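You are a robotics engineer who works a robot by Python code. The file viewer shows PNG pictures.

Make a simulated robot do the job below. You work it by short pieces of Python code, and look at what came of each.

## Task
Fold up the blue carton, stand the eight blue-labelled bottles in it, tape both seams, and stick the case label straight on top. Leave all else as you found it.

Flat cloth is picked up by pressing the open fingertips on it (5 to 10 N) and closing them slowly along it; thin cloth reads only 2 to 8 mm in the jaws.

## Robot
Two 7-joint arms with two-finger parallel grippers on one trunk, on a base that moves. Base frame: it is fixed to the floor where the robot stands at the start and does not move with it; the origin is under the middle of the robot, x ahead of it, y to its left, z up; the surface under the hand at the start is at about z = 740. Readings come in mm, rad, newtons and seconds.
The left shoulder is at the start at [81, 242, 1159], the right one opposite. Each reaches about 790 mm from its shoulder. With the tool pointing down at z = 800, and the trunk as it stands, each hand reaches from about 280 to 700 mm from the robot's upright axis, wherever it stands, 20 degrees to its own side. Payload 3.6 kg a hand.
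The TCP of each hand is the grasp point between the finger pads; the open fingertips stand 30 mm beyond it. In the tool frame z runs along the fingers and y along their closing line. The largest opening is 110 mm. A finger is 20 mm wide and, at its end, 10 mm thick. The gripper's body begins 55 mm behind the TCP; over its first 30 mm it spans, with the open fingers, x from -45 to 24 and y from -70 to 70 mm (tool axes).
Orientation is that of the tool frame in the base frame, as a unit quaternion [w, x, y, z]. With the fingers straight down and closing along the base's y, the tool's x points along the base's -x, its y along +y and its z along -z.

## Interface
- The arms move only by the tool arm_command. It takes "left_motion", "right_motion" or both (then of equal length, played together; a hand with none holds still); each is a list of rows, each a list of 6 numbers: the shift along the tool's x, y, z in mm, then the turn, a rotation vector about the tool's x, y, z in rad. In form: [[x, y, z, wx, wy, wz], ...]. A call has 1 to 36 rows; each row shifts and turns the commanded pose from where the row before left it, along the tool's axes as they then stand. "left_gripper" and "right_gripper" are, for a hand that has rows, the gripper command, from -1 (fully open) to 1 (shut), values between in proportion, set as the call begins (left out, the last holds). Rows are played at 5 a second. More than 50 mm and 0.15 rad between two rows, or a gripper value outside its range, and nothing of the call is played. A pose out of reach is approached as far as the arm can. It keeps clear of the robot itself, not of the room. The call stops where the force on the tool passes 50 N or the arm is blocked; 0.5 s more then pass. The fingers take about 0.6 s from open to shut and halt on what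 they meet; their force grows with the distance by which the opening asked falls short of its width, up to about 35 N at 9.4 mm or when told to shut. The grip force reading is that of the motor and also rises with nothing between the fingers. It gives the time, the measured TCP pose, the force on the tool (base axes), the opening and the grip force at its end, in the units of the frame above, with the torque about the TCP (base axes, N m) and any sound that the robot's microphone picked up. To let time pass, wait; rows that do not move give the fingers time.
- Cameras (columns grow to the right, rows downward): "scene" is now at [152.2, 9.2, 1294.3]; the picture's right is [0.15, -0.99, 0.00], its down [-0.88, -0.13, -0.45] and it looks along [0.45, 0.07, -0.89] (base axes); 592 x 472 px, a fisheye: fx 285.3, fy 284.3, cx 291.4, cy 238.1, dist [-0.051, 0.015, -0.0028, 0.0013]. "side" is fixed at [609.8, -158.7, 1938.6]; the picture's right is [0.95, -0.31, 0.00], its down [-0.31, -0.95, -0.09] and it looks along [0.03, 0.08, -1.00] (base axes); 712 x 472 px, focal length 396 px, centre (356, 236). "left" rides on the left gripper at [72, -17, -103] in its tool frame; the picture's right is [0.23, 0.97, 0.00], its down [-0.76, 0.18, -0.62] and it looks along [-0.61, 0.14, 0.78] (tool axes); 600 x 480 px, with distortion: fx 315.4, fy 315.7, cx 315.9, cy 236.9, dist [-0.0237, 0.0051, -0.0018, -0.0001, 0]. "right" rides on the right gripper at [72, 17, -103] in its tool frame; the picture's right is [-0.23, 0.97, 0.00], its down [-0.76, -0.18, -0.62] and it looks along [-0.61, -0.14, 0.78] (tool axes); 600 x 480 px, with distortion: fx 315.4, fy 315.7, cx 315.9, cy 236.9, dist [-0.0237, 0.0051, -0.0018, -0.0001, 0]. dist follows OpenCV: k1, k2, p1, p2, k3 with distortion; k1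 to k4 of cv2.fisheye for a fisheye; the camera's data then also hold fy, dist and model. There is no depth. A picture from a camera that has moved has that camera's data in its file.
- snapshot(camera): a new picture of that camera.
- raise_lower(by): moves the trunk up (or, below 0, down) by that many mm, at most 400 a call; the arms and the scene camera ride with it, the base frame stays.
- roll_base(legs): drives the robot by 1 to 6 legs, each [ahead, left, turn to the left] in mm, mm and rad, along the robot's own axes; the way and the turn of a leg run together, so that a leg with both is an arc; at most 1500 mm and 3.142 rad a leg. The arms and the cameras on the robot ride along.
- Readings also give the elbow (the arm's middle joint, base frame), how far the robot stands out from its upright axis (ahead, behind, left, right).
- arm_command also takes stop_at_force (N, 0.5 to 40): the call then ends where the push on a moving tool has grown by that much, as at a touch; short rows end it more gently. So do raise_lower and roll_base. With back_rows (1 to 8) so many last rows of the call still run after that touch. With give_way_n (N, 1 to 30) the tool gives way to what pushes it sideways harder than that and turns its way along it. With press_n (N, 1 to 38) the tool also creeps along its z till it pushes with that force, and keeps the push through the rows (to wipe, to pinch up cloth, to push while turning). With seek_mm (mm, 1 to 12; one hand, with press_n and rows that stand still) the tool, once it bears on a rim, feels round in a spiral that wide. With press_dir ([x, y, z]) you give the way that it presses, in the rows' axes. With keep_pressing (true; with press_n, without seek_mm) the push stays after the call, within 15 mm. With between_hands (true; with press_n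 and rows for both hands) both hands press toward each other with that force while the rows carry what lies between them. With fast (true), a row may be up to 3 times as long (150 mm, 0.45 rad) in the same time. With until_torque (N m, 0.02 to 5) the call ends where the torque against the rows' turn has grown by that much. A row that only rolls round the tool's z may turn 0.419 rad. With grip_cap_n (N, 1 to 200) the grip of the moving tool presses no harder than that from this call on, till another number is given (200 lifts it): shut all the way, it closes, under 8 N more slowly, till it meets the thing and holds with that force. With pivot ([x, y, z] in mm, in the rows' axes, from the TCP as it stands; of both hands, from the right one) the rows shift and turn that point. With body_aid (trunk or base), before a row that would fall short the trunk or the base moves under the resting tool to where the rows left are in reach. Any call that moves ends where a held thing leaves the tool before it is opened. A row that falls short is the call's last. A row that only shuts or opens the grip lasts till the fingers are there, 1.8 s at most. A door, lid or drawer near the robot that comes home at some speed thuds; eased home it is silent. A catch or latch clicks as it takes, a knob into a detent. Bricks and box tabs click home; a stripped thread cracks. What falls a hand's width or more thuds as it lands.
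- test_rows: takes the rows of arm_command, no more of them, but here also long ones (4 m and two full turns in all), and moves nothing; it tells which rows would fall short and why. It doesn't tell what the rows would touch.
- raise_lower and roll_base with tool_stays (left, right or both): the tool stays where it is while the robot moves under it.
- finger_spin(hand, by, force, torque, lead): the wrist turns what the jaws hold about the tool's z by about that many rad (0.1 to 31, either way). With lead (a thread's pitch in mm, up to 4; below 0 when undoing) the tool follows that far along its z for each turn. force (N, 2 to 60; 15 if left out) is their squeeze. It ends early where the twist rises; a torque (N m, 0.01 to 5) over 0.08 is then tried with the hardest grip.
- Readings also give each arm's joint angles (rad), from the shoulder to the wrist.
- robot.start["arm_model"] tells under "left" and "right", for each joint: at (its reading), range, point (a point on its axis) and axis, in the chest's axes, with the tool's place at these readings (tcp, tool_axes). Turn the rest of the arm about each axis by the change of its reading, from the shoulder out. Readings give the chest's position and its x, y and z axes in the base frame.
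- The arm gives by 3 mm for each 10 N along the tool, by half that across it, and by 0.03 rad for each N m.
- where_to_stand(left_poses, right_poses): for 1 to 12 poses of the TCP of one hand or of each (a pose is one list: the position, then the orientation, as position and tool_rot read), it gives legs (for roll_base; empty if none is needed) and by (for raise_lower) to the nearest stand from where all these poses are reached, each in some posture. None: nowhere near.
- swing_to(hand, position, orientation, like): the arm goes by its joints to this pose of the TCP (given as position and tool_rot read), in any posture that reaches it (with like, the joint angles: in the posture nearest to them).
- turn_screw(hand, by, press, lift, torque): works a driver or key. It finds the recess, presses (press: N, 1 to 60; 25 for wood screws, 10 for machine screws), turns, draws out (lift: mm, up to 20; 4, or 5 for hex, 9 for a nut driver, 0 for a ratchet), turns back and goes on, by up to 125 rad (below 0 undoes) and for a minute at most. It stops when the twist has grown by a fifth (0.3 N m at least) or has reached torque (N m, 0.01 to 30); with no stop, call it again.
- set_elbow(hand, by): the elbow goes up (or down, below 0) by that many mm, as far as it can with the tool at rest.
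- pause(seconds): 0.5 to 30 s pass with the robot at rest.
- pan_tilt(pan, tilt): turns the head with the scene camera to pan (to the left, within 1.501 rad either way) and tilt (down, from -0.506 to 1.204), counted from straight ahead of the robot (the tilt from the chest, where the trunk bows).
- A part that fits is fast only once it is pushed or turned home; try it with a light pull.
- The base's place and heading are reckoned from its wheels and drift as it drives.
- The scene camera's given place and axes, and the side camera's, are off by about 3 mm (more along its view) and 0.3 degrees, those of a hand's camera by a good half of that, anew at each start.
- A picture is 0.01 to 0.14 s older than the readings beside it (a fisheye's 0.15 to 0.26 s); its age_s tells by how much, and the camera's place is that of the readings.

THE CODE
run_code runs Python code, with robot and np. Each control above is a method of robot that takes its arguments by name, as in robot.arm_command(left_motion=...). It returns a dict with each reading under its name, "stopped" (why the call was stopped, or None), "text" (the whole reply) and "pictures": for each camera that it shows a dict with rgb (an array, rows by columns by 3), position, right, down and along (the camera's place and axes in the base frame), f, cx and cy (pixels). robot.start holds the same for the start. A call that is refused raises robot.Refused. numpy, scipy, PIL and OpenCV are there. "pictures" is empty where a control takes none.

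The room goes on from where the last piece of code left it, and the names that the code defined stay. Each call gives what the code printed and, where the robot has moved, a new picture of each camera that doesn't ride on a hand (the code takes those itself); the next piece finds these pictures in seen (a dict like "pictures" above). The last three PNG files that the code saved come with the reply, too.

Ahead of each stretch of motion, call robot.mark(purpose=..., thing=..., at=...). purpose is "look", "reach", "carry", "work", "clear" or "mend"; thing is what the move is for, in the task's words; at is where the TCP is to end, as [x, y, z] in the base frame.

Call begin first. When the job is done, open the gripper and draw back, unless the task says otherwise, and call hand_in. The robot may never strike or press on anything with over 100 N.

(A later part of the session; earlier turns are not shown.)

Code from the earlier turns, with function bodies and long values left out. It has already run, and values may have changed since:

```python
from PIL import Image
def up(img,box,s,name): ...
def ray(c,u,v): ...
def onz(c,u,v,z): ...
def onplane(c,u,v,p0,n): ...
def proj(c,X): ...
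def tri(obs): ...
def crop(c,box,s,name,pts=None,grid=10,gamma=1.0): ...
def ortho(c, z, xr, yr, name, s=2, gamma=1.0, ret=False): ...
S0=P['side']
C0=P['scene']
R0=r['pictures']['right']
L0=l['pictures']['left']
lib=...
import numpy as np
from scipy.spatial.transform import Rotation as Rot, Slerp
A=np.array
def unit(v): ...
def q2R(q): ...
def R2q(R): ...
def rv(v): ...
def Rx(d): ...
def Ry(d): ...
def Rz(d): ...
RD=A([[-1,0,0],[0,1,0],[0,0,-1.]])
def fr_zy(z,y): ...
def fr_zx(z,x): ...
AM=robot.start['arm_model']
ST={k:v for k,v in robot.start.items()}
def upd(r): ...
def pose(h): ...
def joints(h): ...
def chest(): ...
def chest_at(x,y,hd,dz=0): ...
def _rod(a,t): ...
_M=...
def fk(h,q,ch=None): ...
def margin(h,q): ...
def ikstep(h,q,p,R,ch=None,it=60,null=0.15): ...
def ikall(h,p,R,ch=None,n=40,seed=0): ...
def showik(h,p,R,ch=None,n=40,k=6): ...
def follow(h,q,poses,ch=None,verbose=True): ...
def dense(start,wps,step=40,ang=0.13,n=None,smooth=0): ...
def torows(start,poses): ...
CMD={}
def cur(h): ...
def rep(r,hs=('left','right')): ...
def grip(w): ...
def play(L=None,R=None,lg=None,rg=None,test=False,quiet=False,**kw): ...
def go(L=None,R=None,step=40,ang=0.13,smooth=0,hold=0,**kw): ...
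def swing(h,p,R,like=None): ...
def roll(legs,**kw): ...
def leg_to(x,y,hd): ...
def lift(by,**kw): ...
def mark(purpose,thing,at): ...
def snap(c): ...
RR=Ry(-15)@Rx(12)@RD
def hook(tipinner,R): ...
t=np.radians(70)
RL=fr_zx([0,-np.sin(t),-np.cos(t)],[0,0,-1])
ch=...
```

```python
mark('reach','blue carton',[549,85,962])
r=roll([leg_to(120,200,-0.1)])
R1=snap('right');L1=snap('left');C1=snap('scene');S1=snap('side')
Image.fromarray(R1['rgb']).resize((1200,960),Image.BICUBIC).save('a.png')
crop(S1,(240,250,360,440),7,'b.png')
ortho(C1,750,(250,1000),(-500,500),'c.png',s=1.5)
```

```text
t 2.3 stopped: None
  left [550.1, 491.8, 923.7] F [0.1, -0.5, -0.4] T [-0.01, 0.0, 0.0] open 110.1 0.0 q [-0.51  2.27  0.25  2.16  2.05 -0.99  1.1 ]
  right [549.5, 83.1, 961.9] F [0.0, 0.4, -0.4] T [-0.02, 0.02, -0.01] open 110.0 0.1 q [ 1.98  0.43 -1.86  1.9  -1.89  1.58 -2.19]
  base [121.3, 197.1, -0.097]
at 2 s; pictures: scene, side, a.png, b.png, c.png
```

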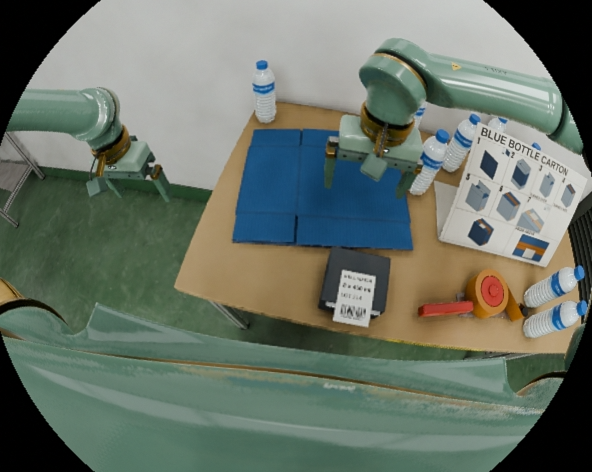

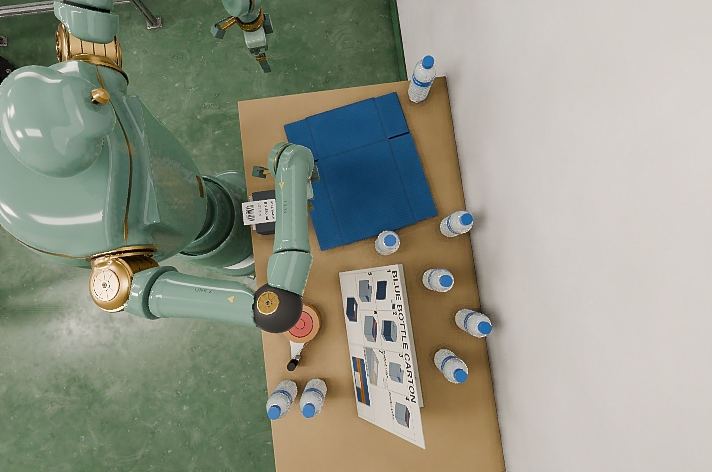

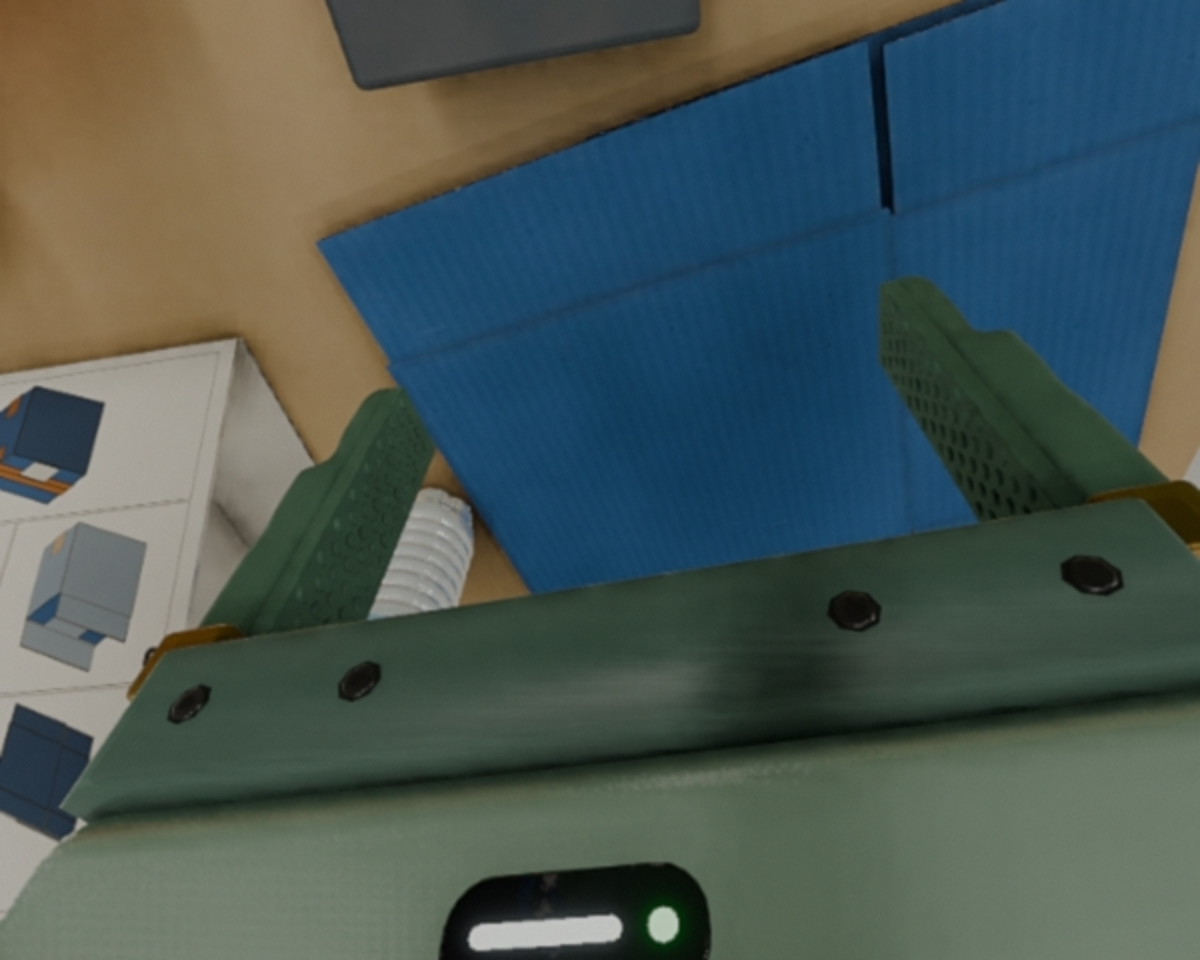

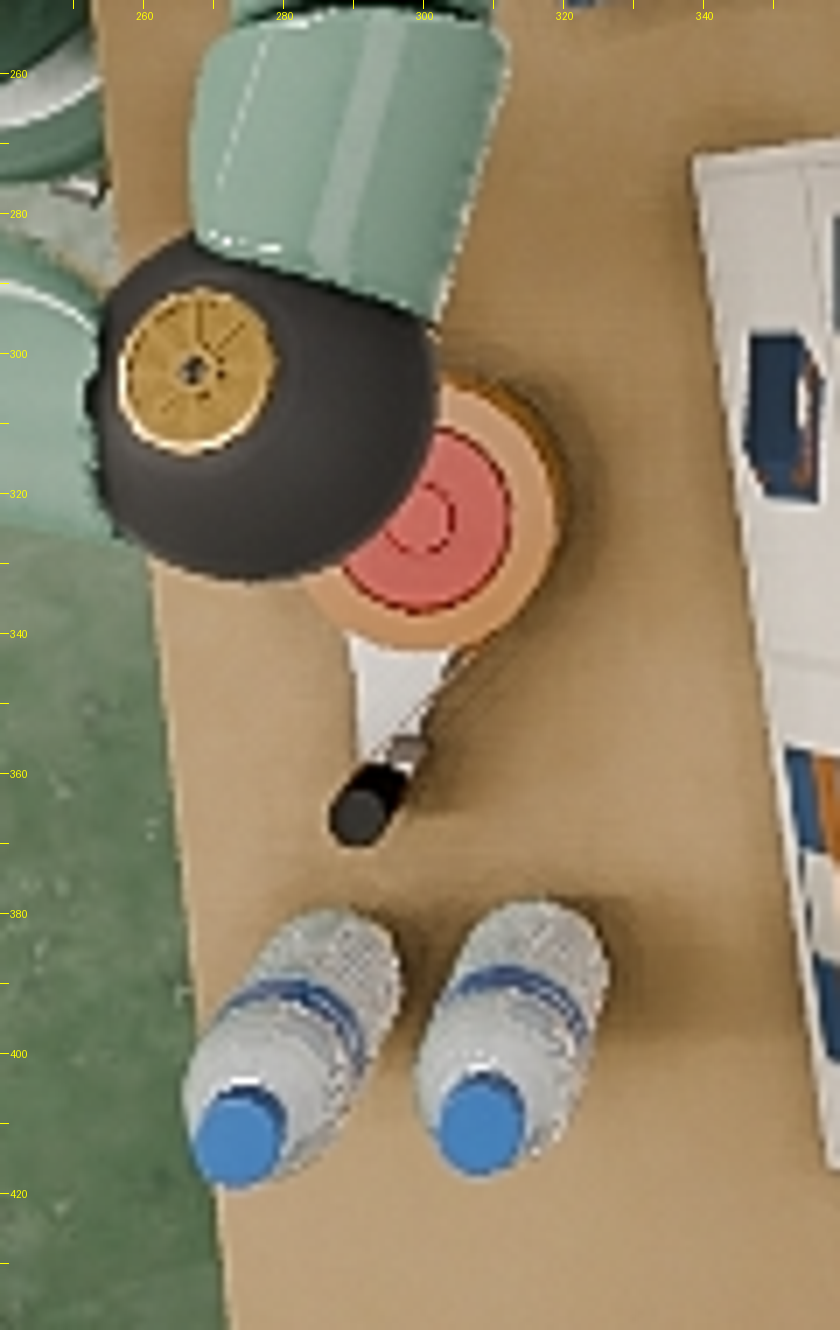

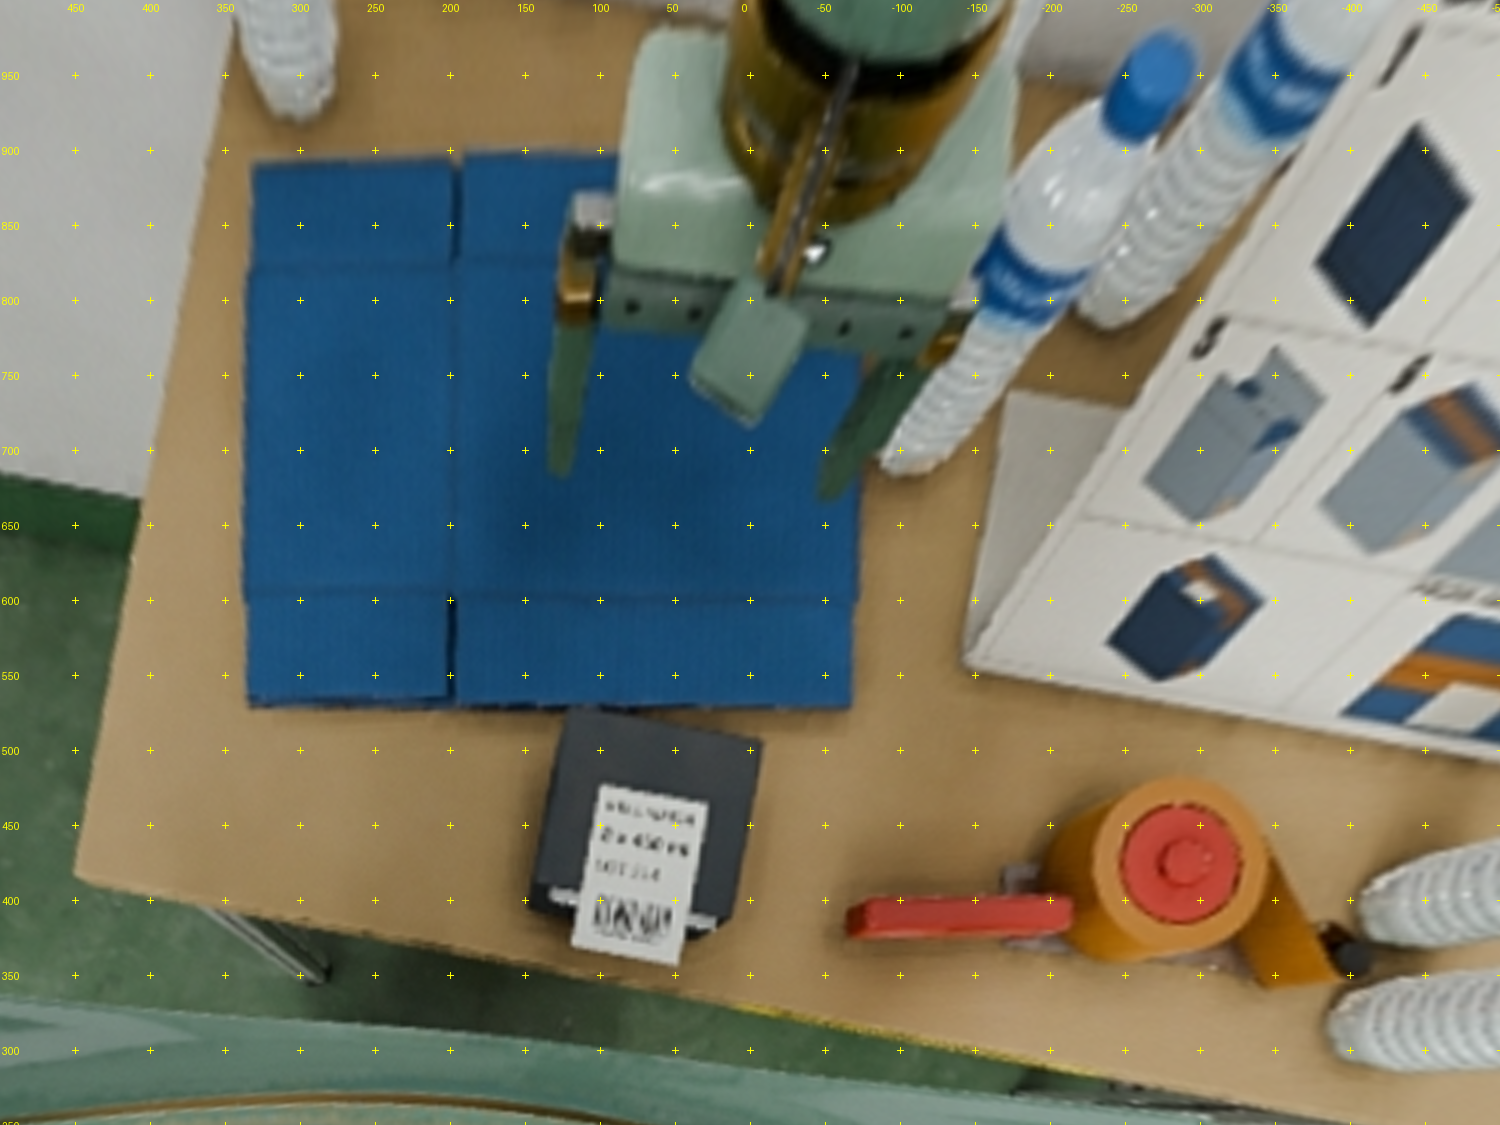

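```python
h=0.25
print('near right corner',tri([(R0,336-.4,170.4-.4),(R1,159-h,121.5-h)]))
print('slot root',tri([(R0,582.6-.4,181.6-.4),(L0,161-.4,248.4-.4),(R1,445-h,105-h)]))
print('crease right',onz(R1,194-h,183.5-h,753), onz(R1,266,296,753))
print('card corner',tri([(R0,276,205.5),(R1,120,169)]))
print('printer corner',tri([(R0,427.5,130.5),(R1,179,44)]), tri([(R0,576,124.5),(R1,350,16)]))
pL=A([675,340,751])-30*RL[:,2]
s=showik('left',pL+[0,60,90],RL,n=20,k=3)
```

```text
near right corner (array([526.08, -71.83, 752.82]), [1.5, 1.5])
slot root (array([600.13, 195.14, 754.17]), [0.9, 0.6, 1.2])
crease right [598.37 -77.61 753.  ] [797.41 -79.33 753.  ]
card corner (array([ 558.35, -150.12,  745.66]), [0.6, 0.6])
printer corner (array([476.7 ,   9.39, 815.8 ]), [1.2, 1.2]) (array([498.54, 124.72, 816.18]), [2.0, 2.0])
   left [ 0.81  0.81 -0.72  1.09 -1.36  1.61  0.96] marg 1.21 elbow [395. 629. 988.]
   left [ 1.13  0.93 -1.37  1.09 -0.82  1.41  0.82] marg 1.19 elbow [ 418.  647. 1043.]
   left [ 0.65  0.51 -0.04  1.1   2.38 -2.06 -0.87] marg 0.48 elbow [388. 567. 930.]
at 2 s; pictures: none, as the robot has not moved
```

```python
def swingpath(h,q0,q1,n=11,ch=None):
    for t_ in np.linspace(0,1,n):
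        q=q0+(q1-q0)*t_; p,R,pts,_=fk(h,q,ch)
        print('  %.1f'%t_,'tip',(p+30*R[:,2]).round(),'cam',(p+R@A([72,0,-103])).round(),'wrist',pts[5].round(),'elbow',pts[3].round())
swingpath('left',joints('left'),s[1])
print()
swingpath('left',joints('left'),s[2])
```

```text
0.0 tip [549. 491. 895.] cam [ 478.  498. 1028.] wrist [ 549.  491. 1115.] elbow [ 396.  651. 1301.]
  0.1 tip [632. 547. 919.] cam [ 520.  552. 1020.] wrist [ 559.  559. 1126.] elbow [ 356.  683. 1291.]
  0.2 tip [688. 605. 949.] cam [ 551.  608. 1012.] wrist [ 557.  623. 1124.] elbow [ 321.  708. 1269.]
  0.3 tip [720. 652. 971.] cam [571. 657. 998.] wrist [ 549.  675. 1107.] elbow [ 295.  727. 1236.]
  0.4 tip [735. 676. 978.] cam [585. 691. 974.] wrist [ 542.  713. 1076.] elbow [ 280.  738. 1197.]
  0.5 tip [742. 672. 969.] cam [597. 703. 942.] wrist [ 542.  732. 1037.] elbow [ 278.  740. 1156.]
  0.6 tip [744. 638. 949.] cam [610. 695. 906.] wrist [551. 733. 994.] elbow [ 288.  735. 1116.]
  0.7 tip [740. 580. 922.] cam [626. 667. 872.] wrist [571. 718. 956.] elbow [ 310.  723. 1082.]
  0.8 tip [726. 511. 893.] cam [642. 627. 843.] wrist [600. 689. 928.] elbow [ 341.  703. 1057.]
  0.9 tip [702. 446. 865.] cam [658. 585. 825.] wrist [636. 650. 914.] elbow [ 378.  678. 1043.]
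  1.0 tip [675. 400. 841.] cam [675. 550. 819.] wrist [675. 607. 916.] elbow [ 418.  647. 1043.]

  0.0 tip [549. 491. 895.] cam [ 478.  498. 1028.] wrist [ 549.  491. 1115.] elbow [ 396.  651. 1301.]
  0.1 tip [583. 534. 918.] cam [ 501.  550. 1044.] wrist [ 565.  544. 1137.] elbow [ 358.  688. 1279.]
  0.2 tip [603. 576. 932.] cam [ 513.  602. 1051.] wrist [ 571.  599. 1148.] elbow [ 324.  715. 1246.]
  0.3 tip [612. 611. 934.] cam [ 518.  649. 1046.] wrist [ 569.  651. 1147.] elbow [ 298.  733. 1203.]
  0.4 tip [616. 633. 925.] cam [ 519.  688. 1027.] wrist [ 566.  694. 1130.] elbow [ 281.  740. 1154.]
  0.5 tip [619. 638. 906.] cam [524. 714. 996.] wrist [ 565.  725. 1100.] elbow [ 276.  736. 1102.]
  0.6 tip [625. 625. 882.] cam [536. 723. 955.] wrist [ 570.  740. 1061.] elbow [ 282.  720. 1052.]
  0.7 tip [635. 593. 858.] cam [557. 712. 910.] wrist [ 584.  737. 1017.] elbow [ 298.  695. 1006.]
  0.8 tip [649. 543. 841.] cam [590. 679. 868.] wrist [608. 713. 974.] elbow [323. 660. 969.]
  0.9 tip [664. 477. 834.] cam [630. 624. 835.] wrist [639. 669. 939.] elbow [355. 617. 943.]
  1.0 tip [675. 400. 841.] cam [675. 550. 819.] wrist [675. 607. 916.] elbow [388. 567. 930.]
at 2 s; pictures: none, as the robot has not moved
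```

```python
mark('reach','blue carton',pL+[0,45,60])
swing('left',pL+[0,45,60],RL,like=s[1])
RR=Ry(-15)@Rx(12)@RD
pR=hook([640,-84,770],RR)
Lw=[(pL+[0,12,20],RL)]; Rw=[(hook([625,-84,850],RR),RR),(pR,RR)]
go(Lw,Rw,smooth=50,test=True)
mark('reach','blue carton',pR)
go(Lw,Rw,smooth=50,step=35)
R2=snap('right');L2=snap('left')
Image.fromarray(R2['rgb']).resize((1200,960),Image.BICUBIC).save('a.png')
Image.fromarray(L2['rgb']).resize((1200,960),Image.BICUBIC).save('b.png')
```

```text
t 6.7 stopped: None
  left [675.1, 413.4, 821.3] F [-0.1, 0.1, 0.1] T [0.0, 0.02, 0.01] open 110.1 0.1 q [ 1.08  0.86 -1.37  1.02 -0.82  1.41  0.78]
test 6 rows: every row is in reach
t 8.7 stopped: None left joints allow a turn about the tool's z of: [3.84, -2.443] right joints allow a turn about the tool's z of: [6.109, -0.698]
  left [674.4, 379.0, 781.8] F [-0.1, -0.1, 0.3] T [-0.02, -0.01, -0.03] open 110.1 0.2 q [ 1.03  0.74 -1.36  0.92 -0.81  1.35  0.74]
  right [629.8, -36.0, 811.5] F [-0.4, 0.4, 0.7] T [-0.01, 0.01, 0.04] open 110.0 0.1 q [ 1.61  0.74 -1.93  1.7  -2.08  0.95 -2.46]
   err left [-0.6  -1.19  0.54] 0.005
   err right [0.35 0.44 2.11] 0.003
at 9 s; pictures: scene, side, a.png, b.png
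```

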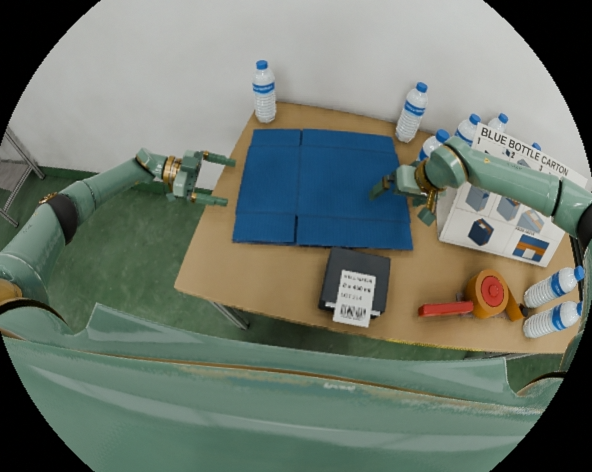

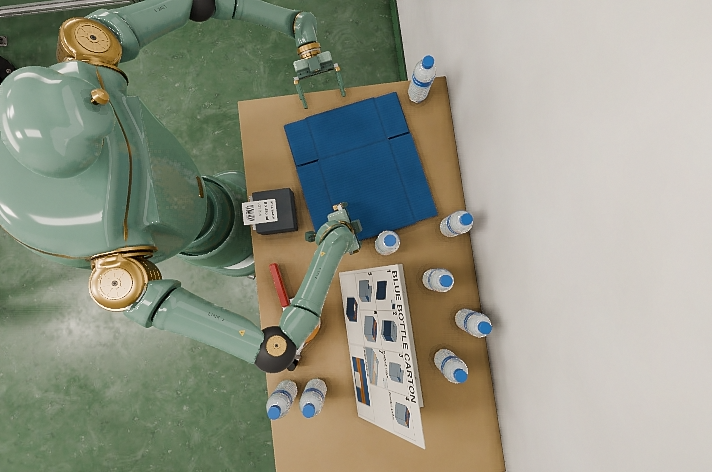

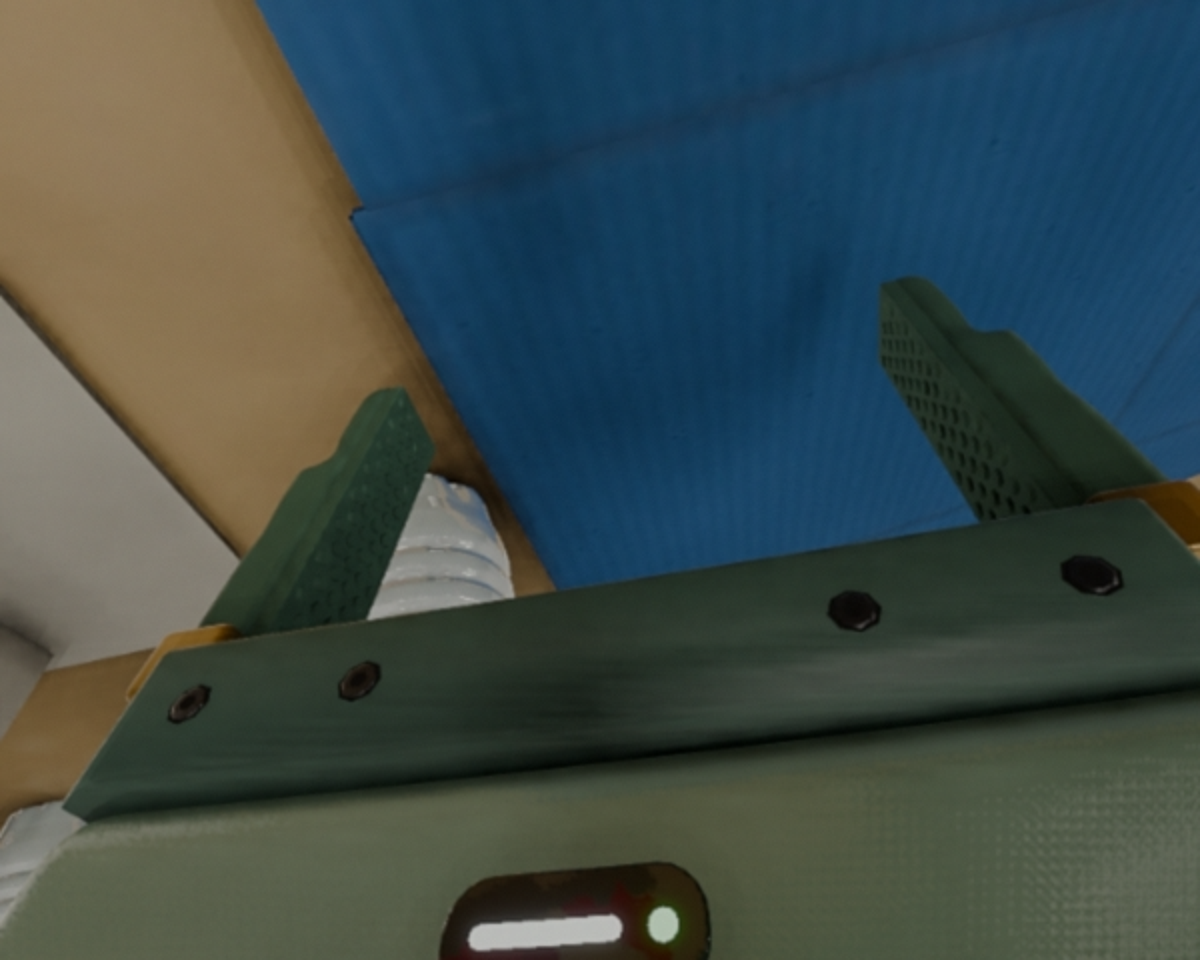

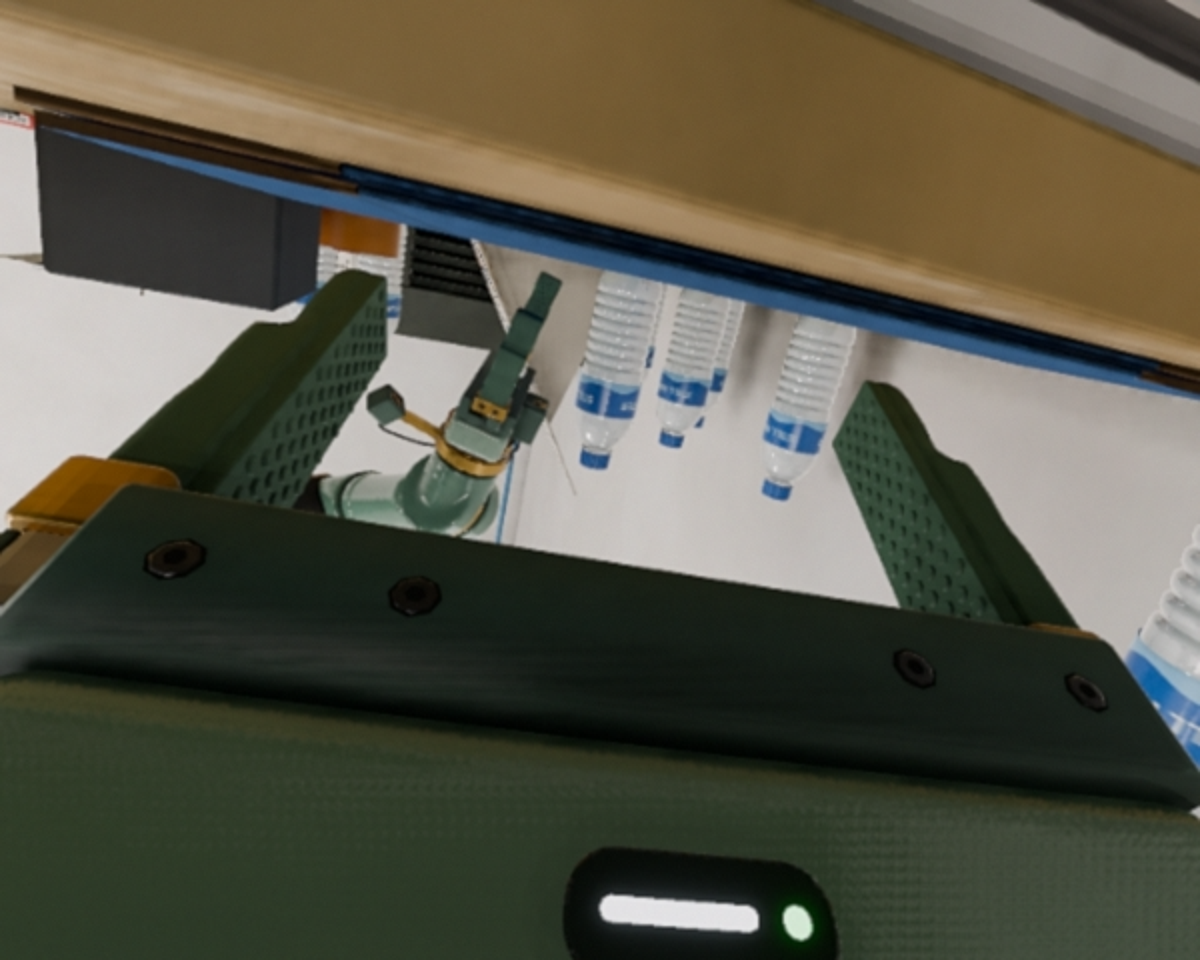

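```python
print('right crease corner',tri([(R1,194-h,183.5-h),(R2,176-h,107.5-h)]), onz(R2,176-h,107.5-h,752), onz(R2,277.5,294,752))
print('left crease corner',tri([(L0,1305/5+20-.4,567/5+150-.4),(L2,172,88)]))
print('table left edge from L2', [onplane(L2,u,v,[421,459,740],unit([121,645,0])).round(1) for u,v in((100,52),(300,105),(500,152))])
crop(L2,(0,20,300,160),5,'a.png',gamma=0.6)
mark('reach','blue carton',hook([640,-84,744],RR))
r=go(R=[(hook([640,-84,738],RR),RR)],step=6,stop_at_force=3)
p,Rm=pose('right'); print('tip inner',p-55*Rm[:,1]+30*Rm[:,2])
```

```text
right crease corner (array([599.56, -79.95, 748.7 ]), [0.4, 0.4]) [597.59 -78.95 752.  ] [777.18 -82.44 752.  ]
left crease corner (array([600.12, 334.72, 743.67]), [0.5, 0.5])
table left edge from L2 [array([614.3, 422.7, 742.6]), array([657.9, 414.6, 743.1]), array([723.9, 402.2, 741.7])]
t 10.6 stopped: stopped in row 6 (right hand): the force on the tool changed by as much as was asked; the commanded pose now lies on the row's line, as far along as the tool got right joints allow a turn about the tool's z of: [6.109, -0.698] stopped in row 6 (right hand): the force on the tool changed by as much as was asked; the commanded pose now lies on the row's line, as far along as the tool got
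  right [630.4, -36.6, 783.6] F [0.0, -0.3, -0.4] T [-0.01, -0.02, -0.01] open 110.0 0.1 q [ 1.55  0.72 -1.93  1.64 -2.1   0.9  -2.45]
   err right [ 0.95 -0.16  6.21] 0.003
tip inner [640.85 -84.06 744.06]
at 11 s; pictures: scene, side, a.png
```

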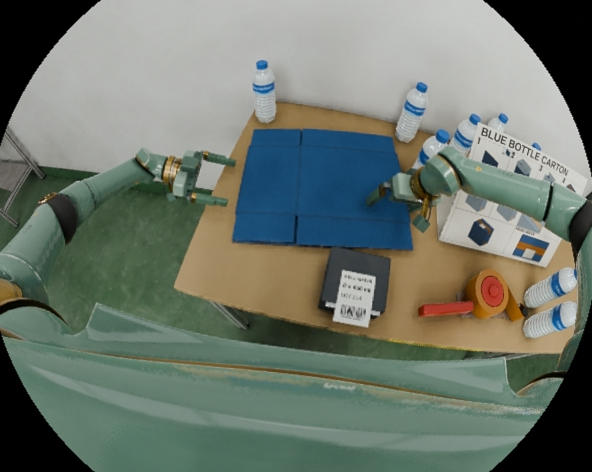

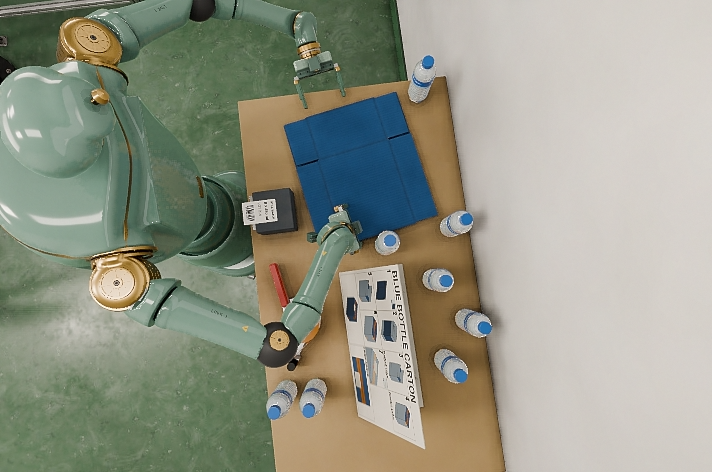

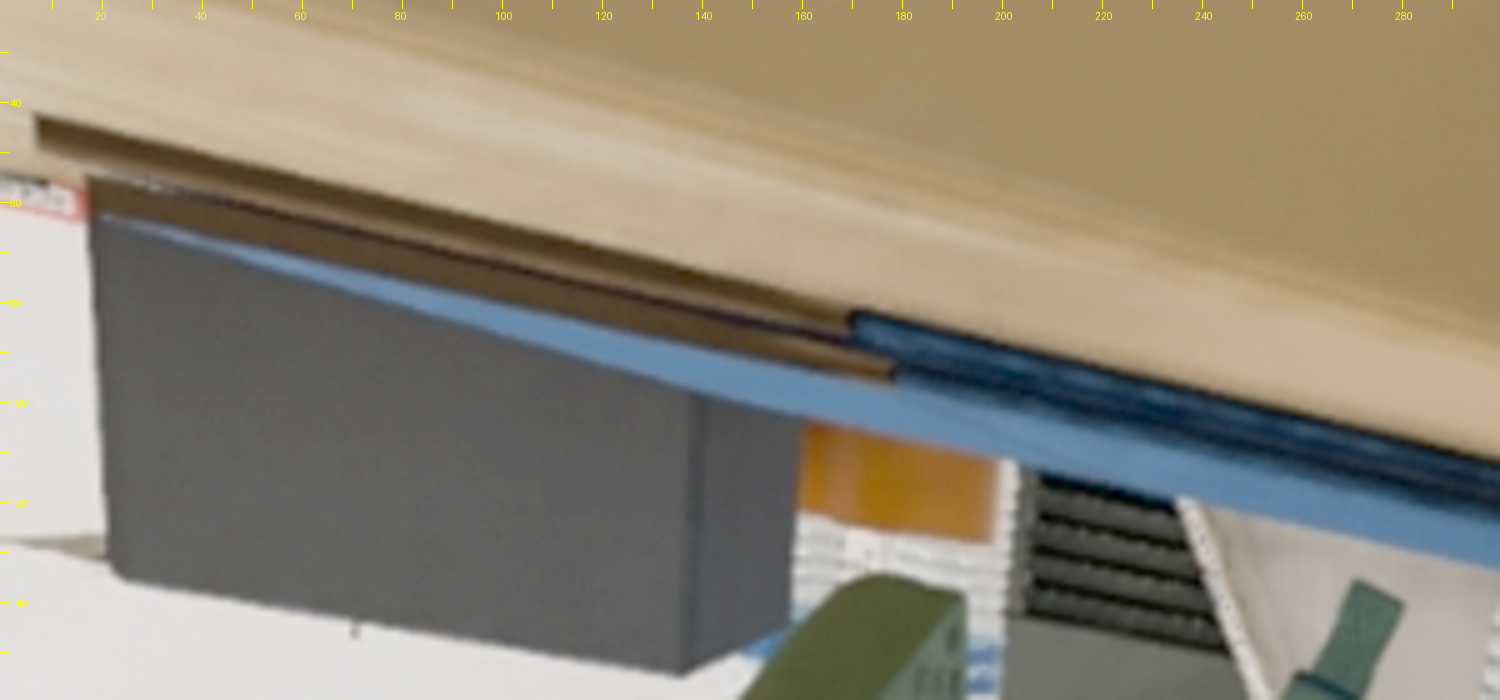

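```python
mark('reach','blue carton',A([675,340,748])-30*RL[:,2])
r=go(L=[(A([675,340,755])-30*RL[:,2],RL),(A([675,340,744])-30*RL[:,2],RL)],step=6,stop_at_force=3)
p,Rm=pose('left'); print('tip',p+30*Rm[:,2])
L3=snap('left');R3=snap('right')
Image.fromarray(L3['rgb']).rotate(180).resize((1200,960),Image.BICUBIC).save('a.png')
Image.fromarray(R3['rgb']).resize((1200,960),Image.BICUBIC).save('b.png')
```

```text
t 12.5 stopped: stopped in row 6 (left hand): the force on the tool changed by as much as was asked; the commanded pose now lies on the row's line, as far along as the tool got left joints allow a turn about the tool's z of: [3.665, -2.443] stopped in row 6 (left hand): the force on the tool changed by as much as was asked; the commanded pose now lies on the row's line, as far along as the tool got
  left [673.4, 366.9, 760.2] F [-1.5, 0.6, 2.2] T [-0.06, -0.11, -0.03] open 109.8 0.0 q [ 1.01  0.67 -1.36  0.83 -0.81  1.37  0.69]
   err left [-1.6  -1.29  5.94] 0.006
tip [673.57 338.7  749.98]
at 13 s; pictures: scene, side, a.png, b.png
```

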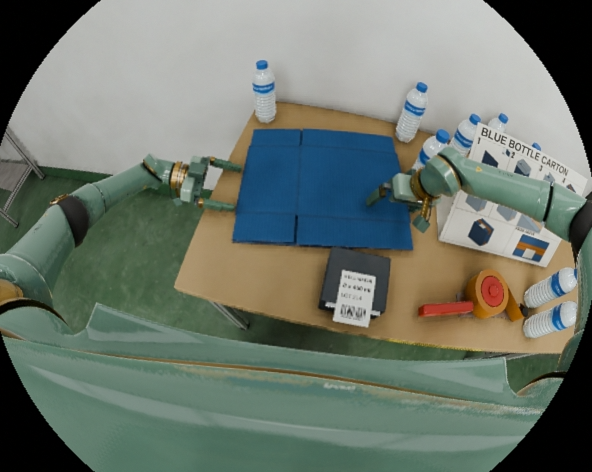

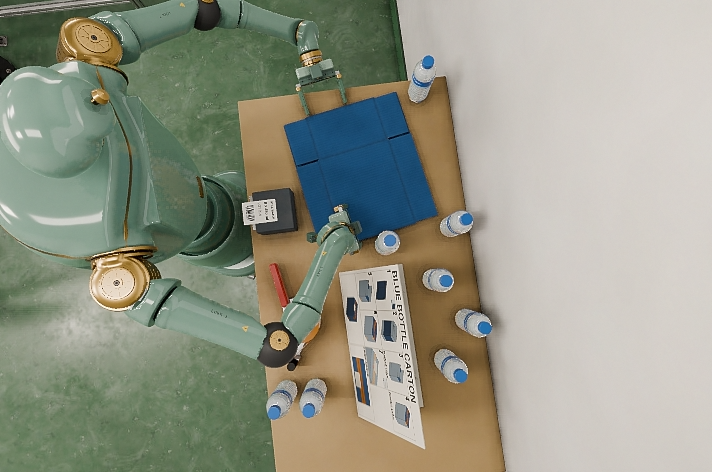

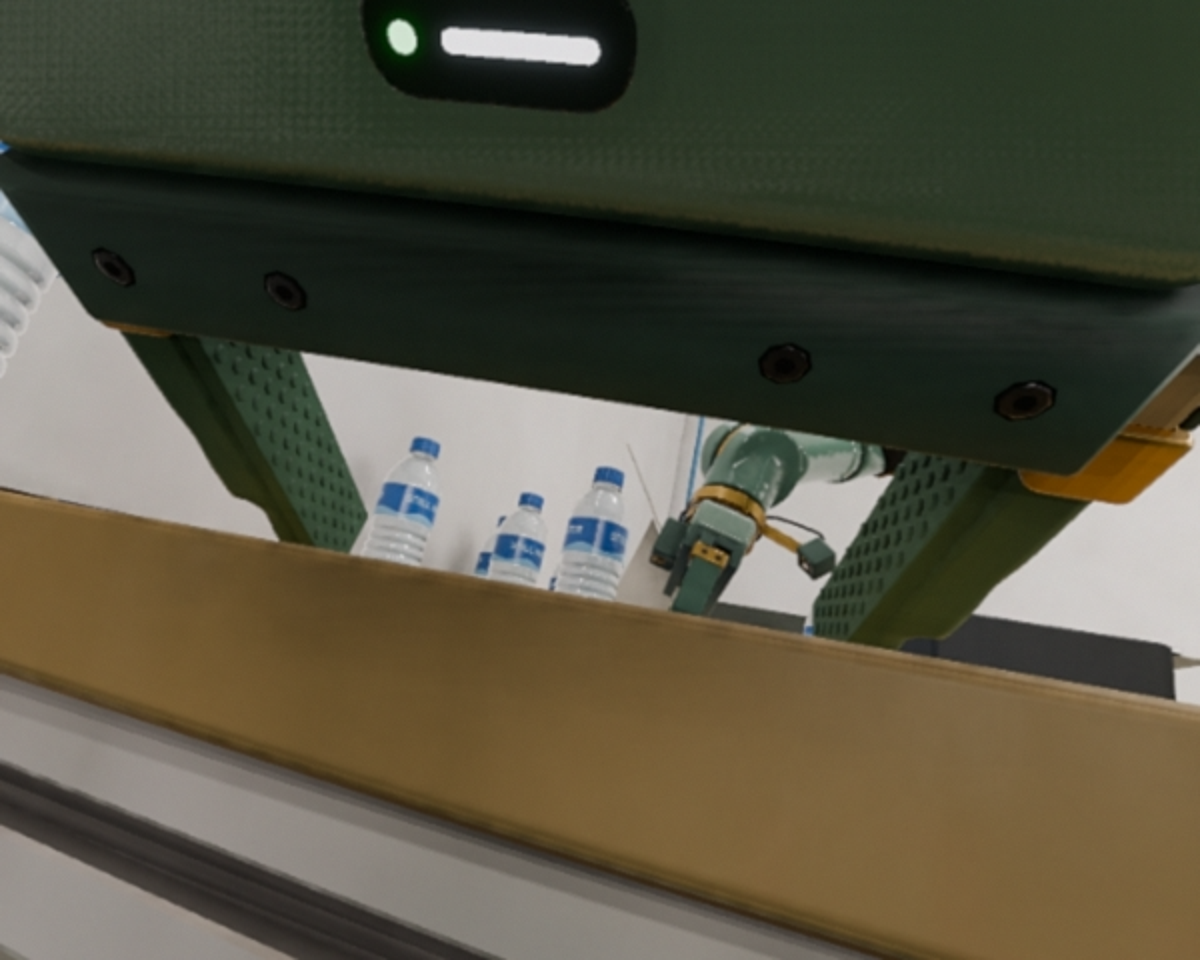

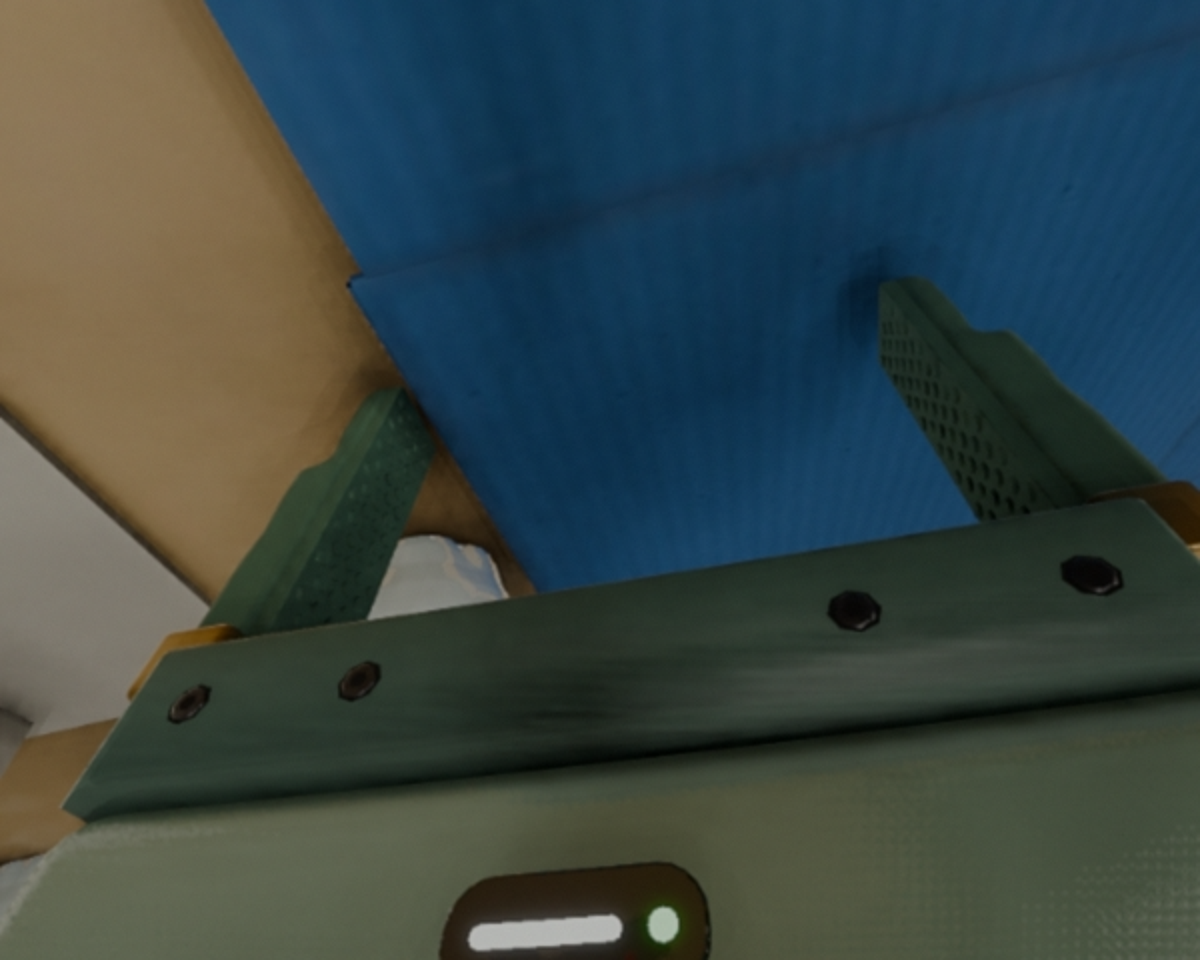

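```python
def tipin():
    p,Rm=pose('right'); return p-55*Rm[:,1]+30*Rm[:,2]
mark('work','blue carton',hook([640,-68,746],RR))
r=go(R=[(hook([641,-66,747],RR),RR)],step=3,stop_at_force=10)
rep(r,('left',)); print(tipin())
R4=snap('right')
Image.fromarray(R4['rgb']).resize((1200,960),Image.BICUBIC).save('b.png')
```

```text
t 14.4 stopped: None right joints allow a turn about the tool's z of: [6.109, -0.873]
  right [630.7, -20.4, 785.8] F [0.9, -9.3, -0.4] T [-0.3, -0.03, -0.1] open 110.0 0.1 q [ 1.56  0.68 -1.93  1.65 -2.14  0.93 -2.39]
   err right [ 0.25 -1.96 -0.59] 0.011
t 14.4 stopped: None right joints allow a turn about the tool's z of: [6.109, -0.873]
  left [675.1, 371.1, 758.8] F [0.6, 7.4, 1.1] T [0.08, -0.08, -0.57] open 110.0 0.0 q [ 1.02  0.67 -1.37  0.81 -0.82  1.4   0.68]
[640.9  -68.35 746.8 ]
at 14 s; pictures: scene, side, b.png
```

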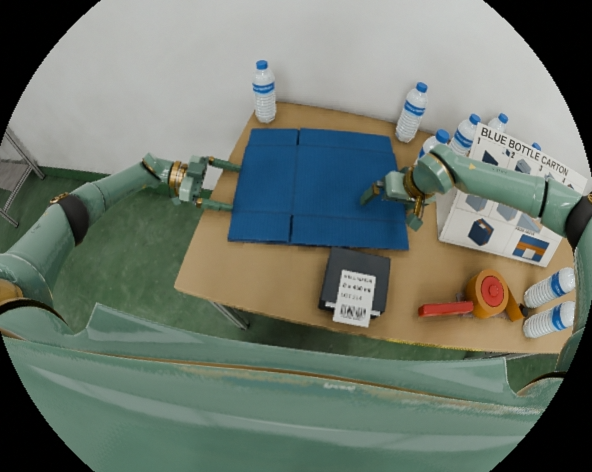

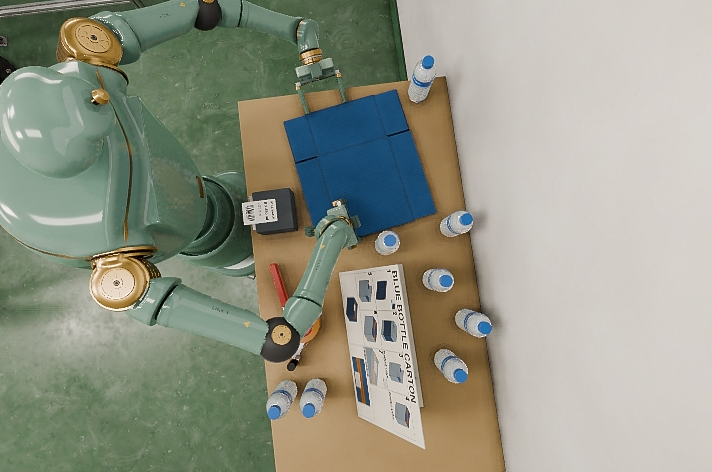

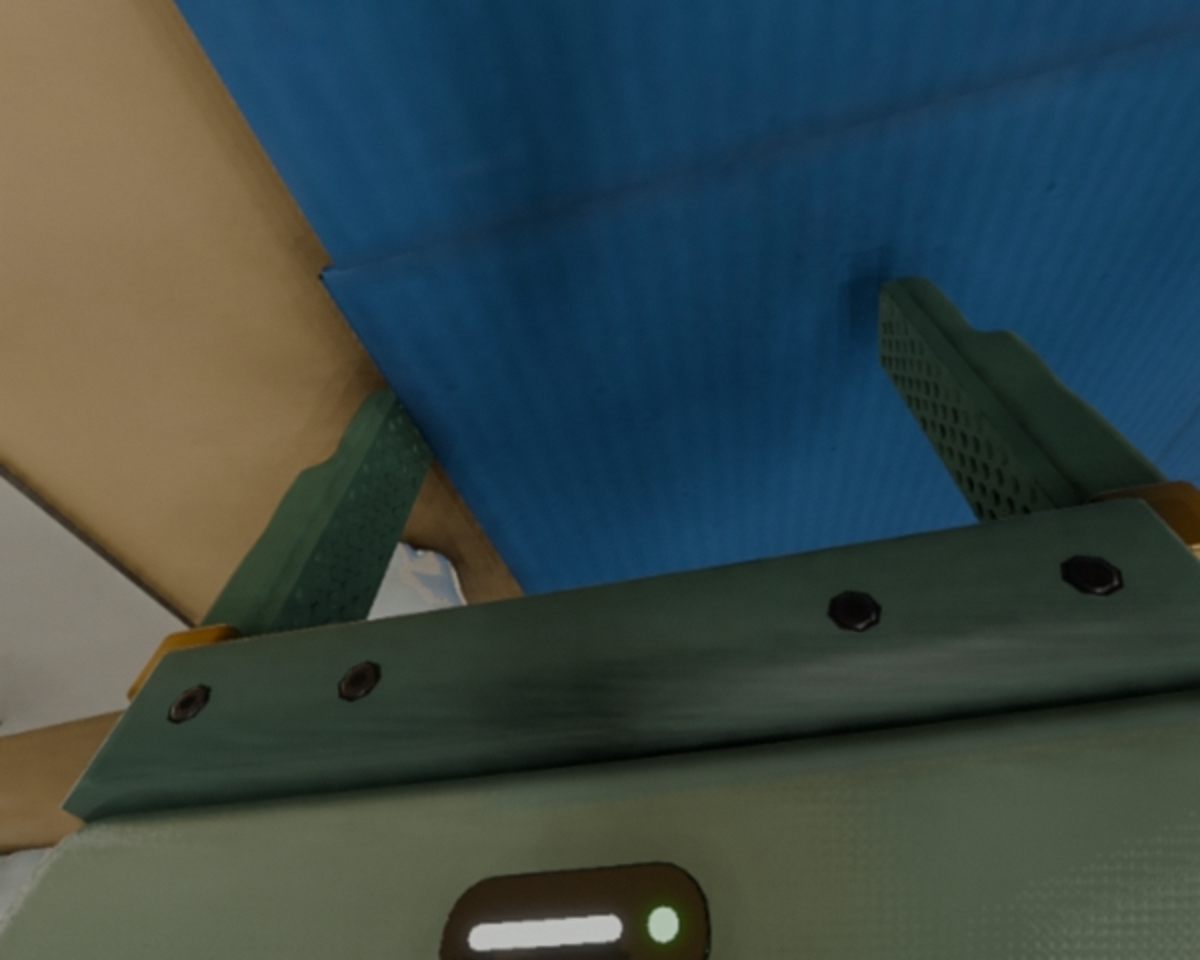

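```python
def arc(th,dy=0):
    a=np.radians(th); return hook([641,71+dy-137*np.cos(a),738.6+137*np.sin(a)],RR)
mark('work','blue carton',arc(35))
r=play(R=[(arc(t_),RR) for t_ in (6,9,12,15,18,21,24,27,30,33,35,35,35)],stop_at_force=20)
rep(r,('left',)); print(tipin())
C2=snap('scene'); crop(C2,(170,90,470,300),4,'a.png',gamma=0.8)
R4=snap('right')
Image.fromarray(R4['rgb']).save('b.png')
```

```text
t 18.0 stopped: None left_mean force: [0.05, 24.29, 1.65] right_mean force: [0.14, -26.7, 4.14] right joints allow a turn about the tool's z of: [5.934, -0.698]
  right [632.3, -4.7, 857.6] F [-0.5, -26.3, 4.0] T [-1.25, -0.02, -0.17] open 110.1 0.1 q [ 1.72  0.68 -1.92  1.77 -2.13  1.1  -2.37]
   err right [  1.85 -11.04   1.03] 0.044
t 18.0 stopped: None left_mean force: [0.05, 24.29, 1.65] right_mean force: [0.14, -26.7, 4.14] right joints allow a turn about the tool's z of: [5.934, -0.698]
  left [674.8, 379.4, 760.5] F [-0.2, 23.9, 2.2] T [0.29, 0.01, -1.02] open 110.0 0.0 q [ 1.03  0.68 -1.38  0.8  -0.84  1.42  0.67]
[641.92 -53.96 820.11]
at 18 s; pictures: scene, side, a.png, b.png
```

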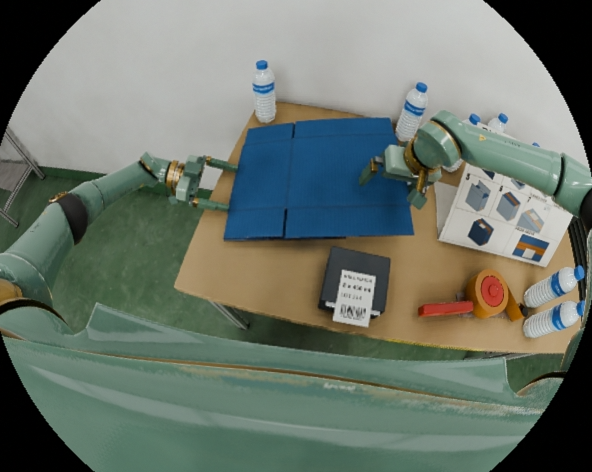

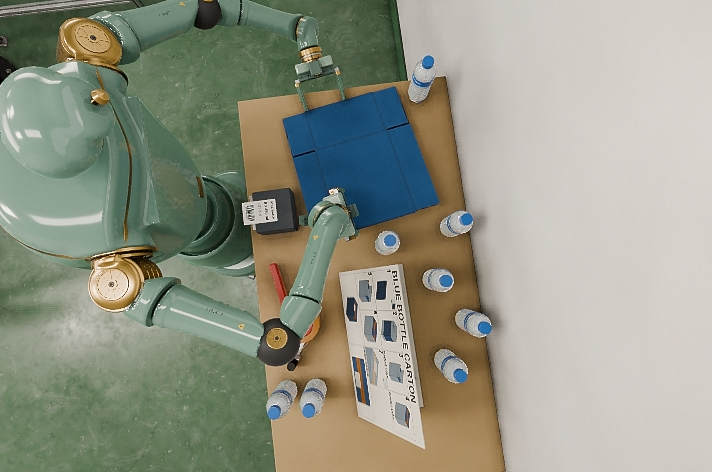

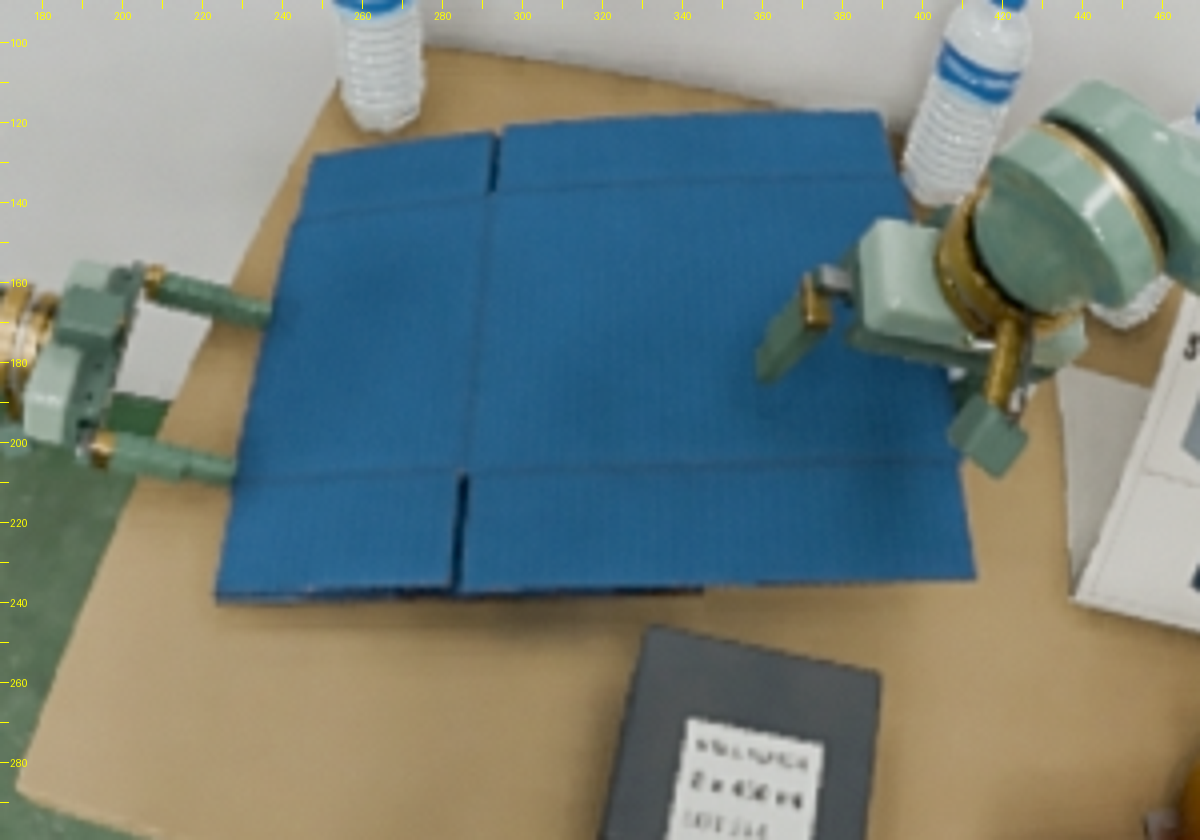

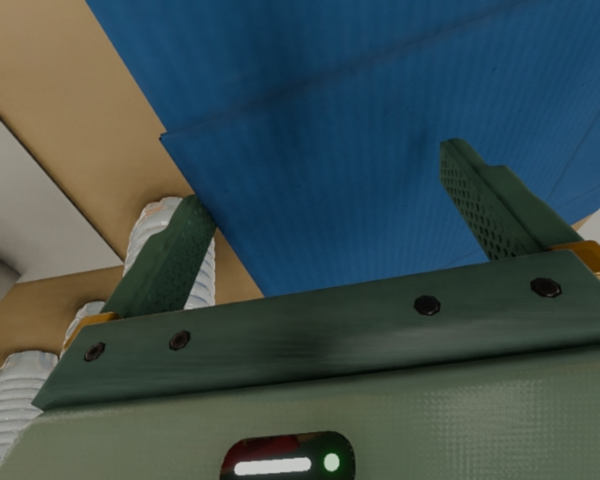

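```python
S2=snap('side'); L4=snap('left')
crop(S2,(270,70,450,260),6,'a.png',gamma=0.7)
crop(C2,(215,215,425,255),7,'b.png',gamma=0.6)
Image.fromarray((255*(L4['rgb']/255.)**0.7).astype(np.uint8)).rotate(180).resize((1200,960),Image.BICUBIC).save('c.png')
```

```text
at 18 s; pictures: a.png, b.png, c.png
```

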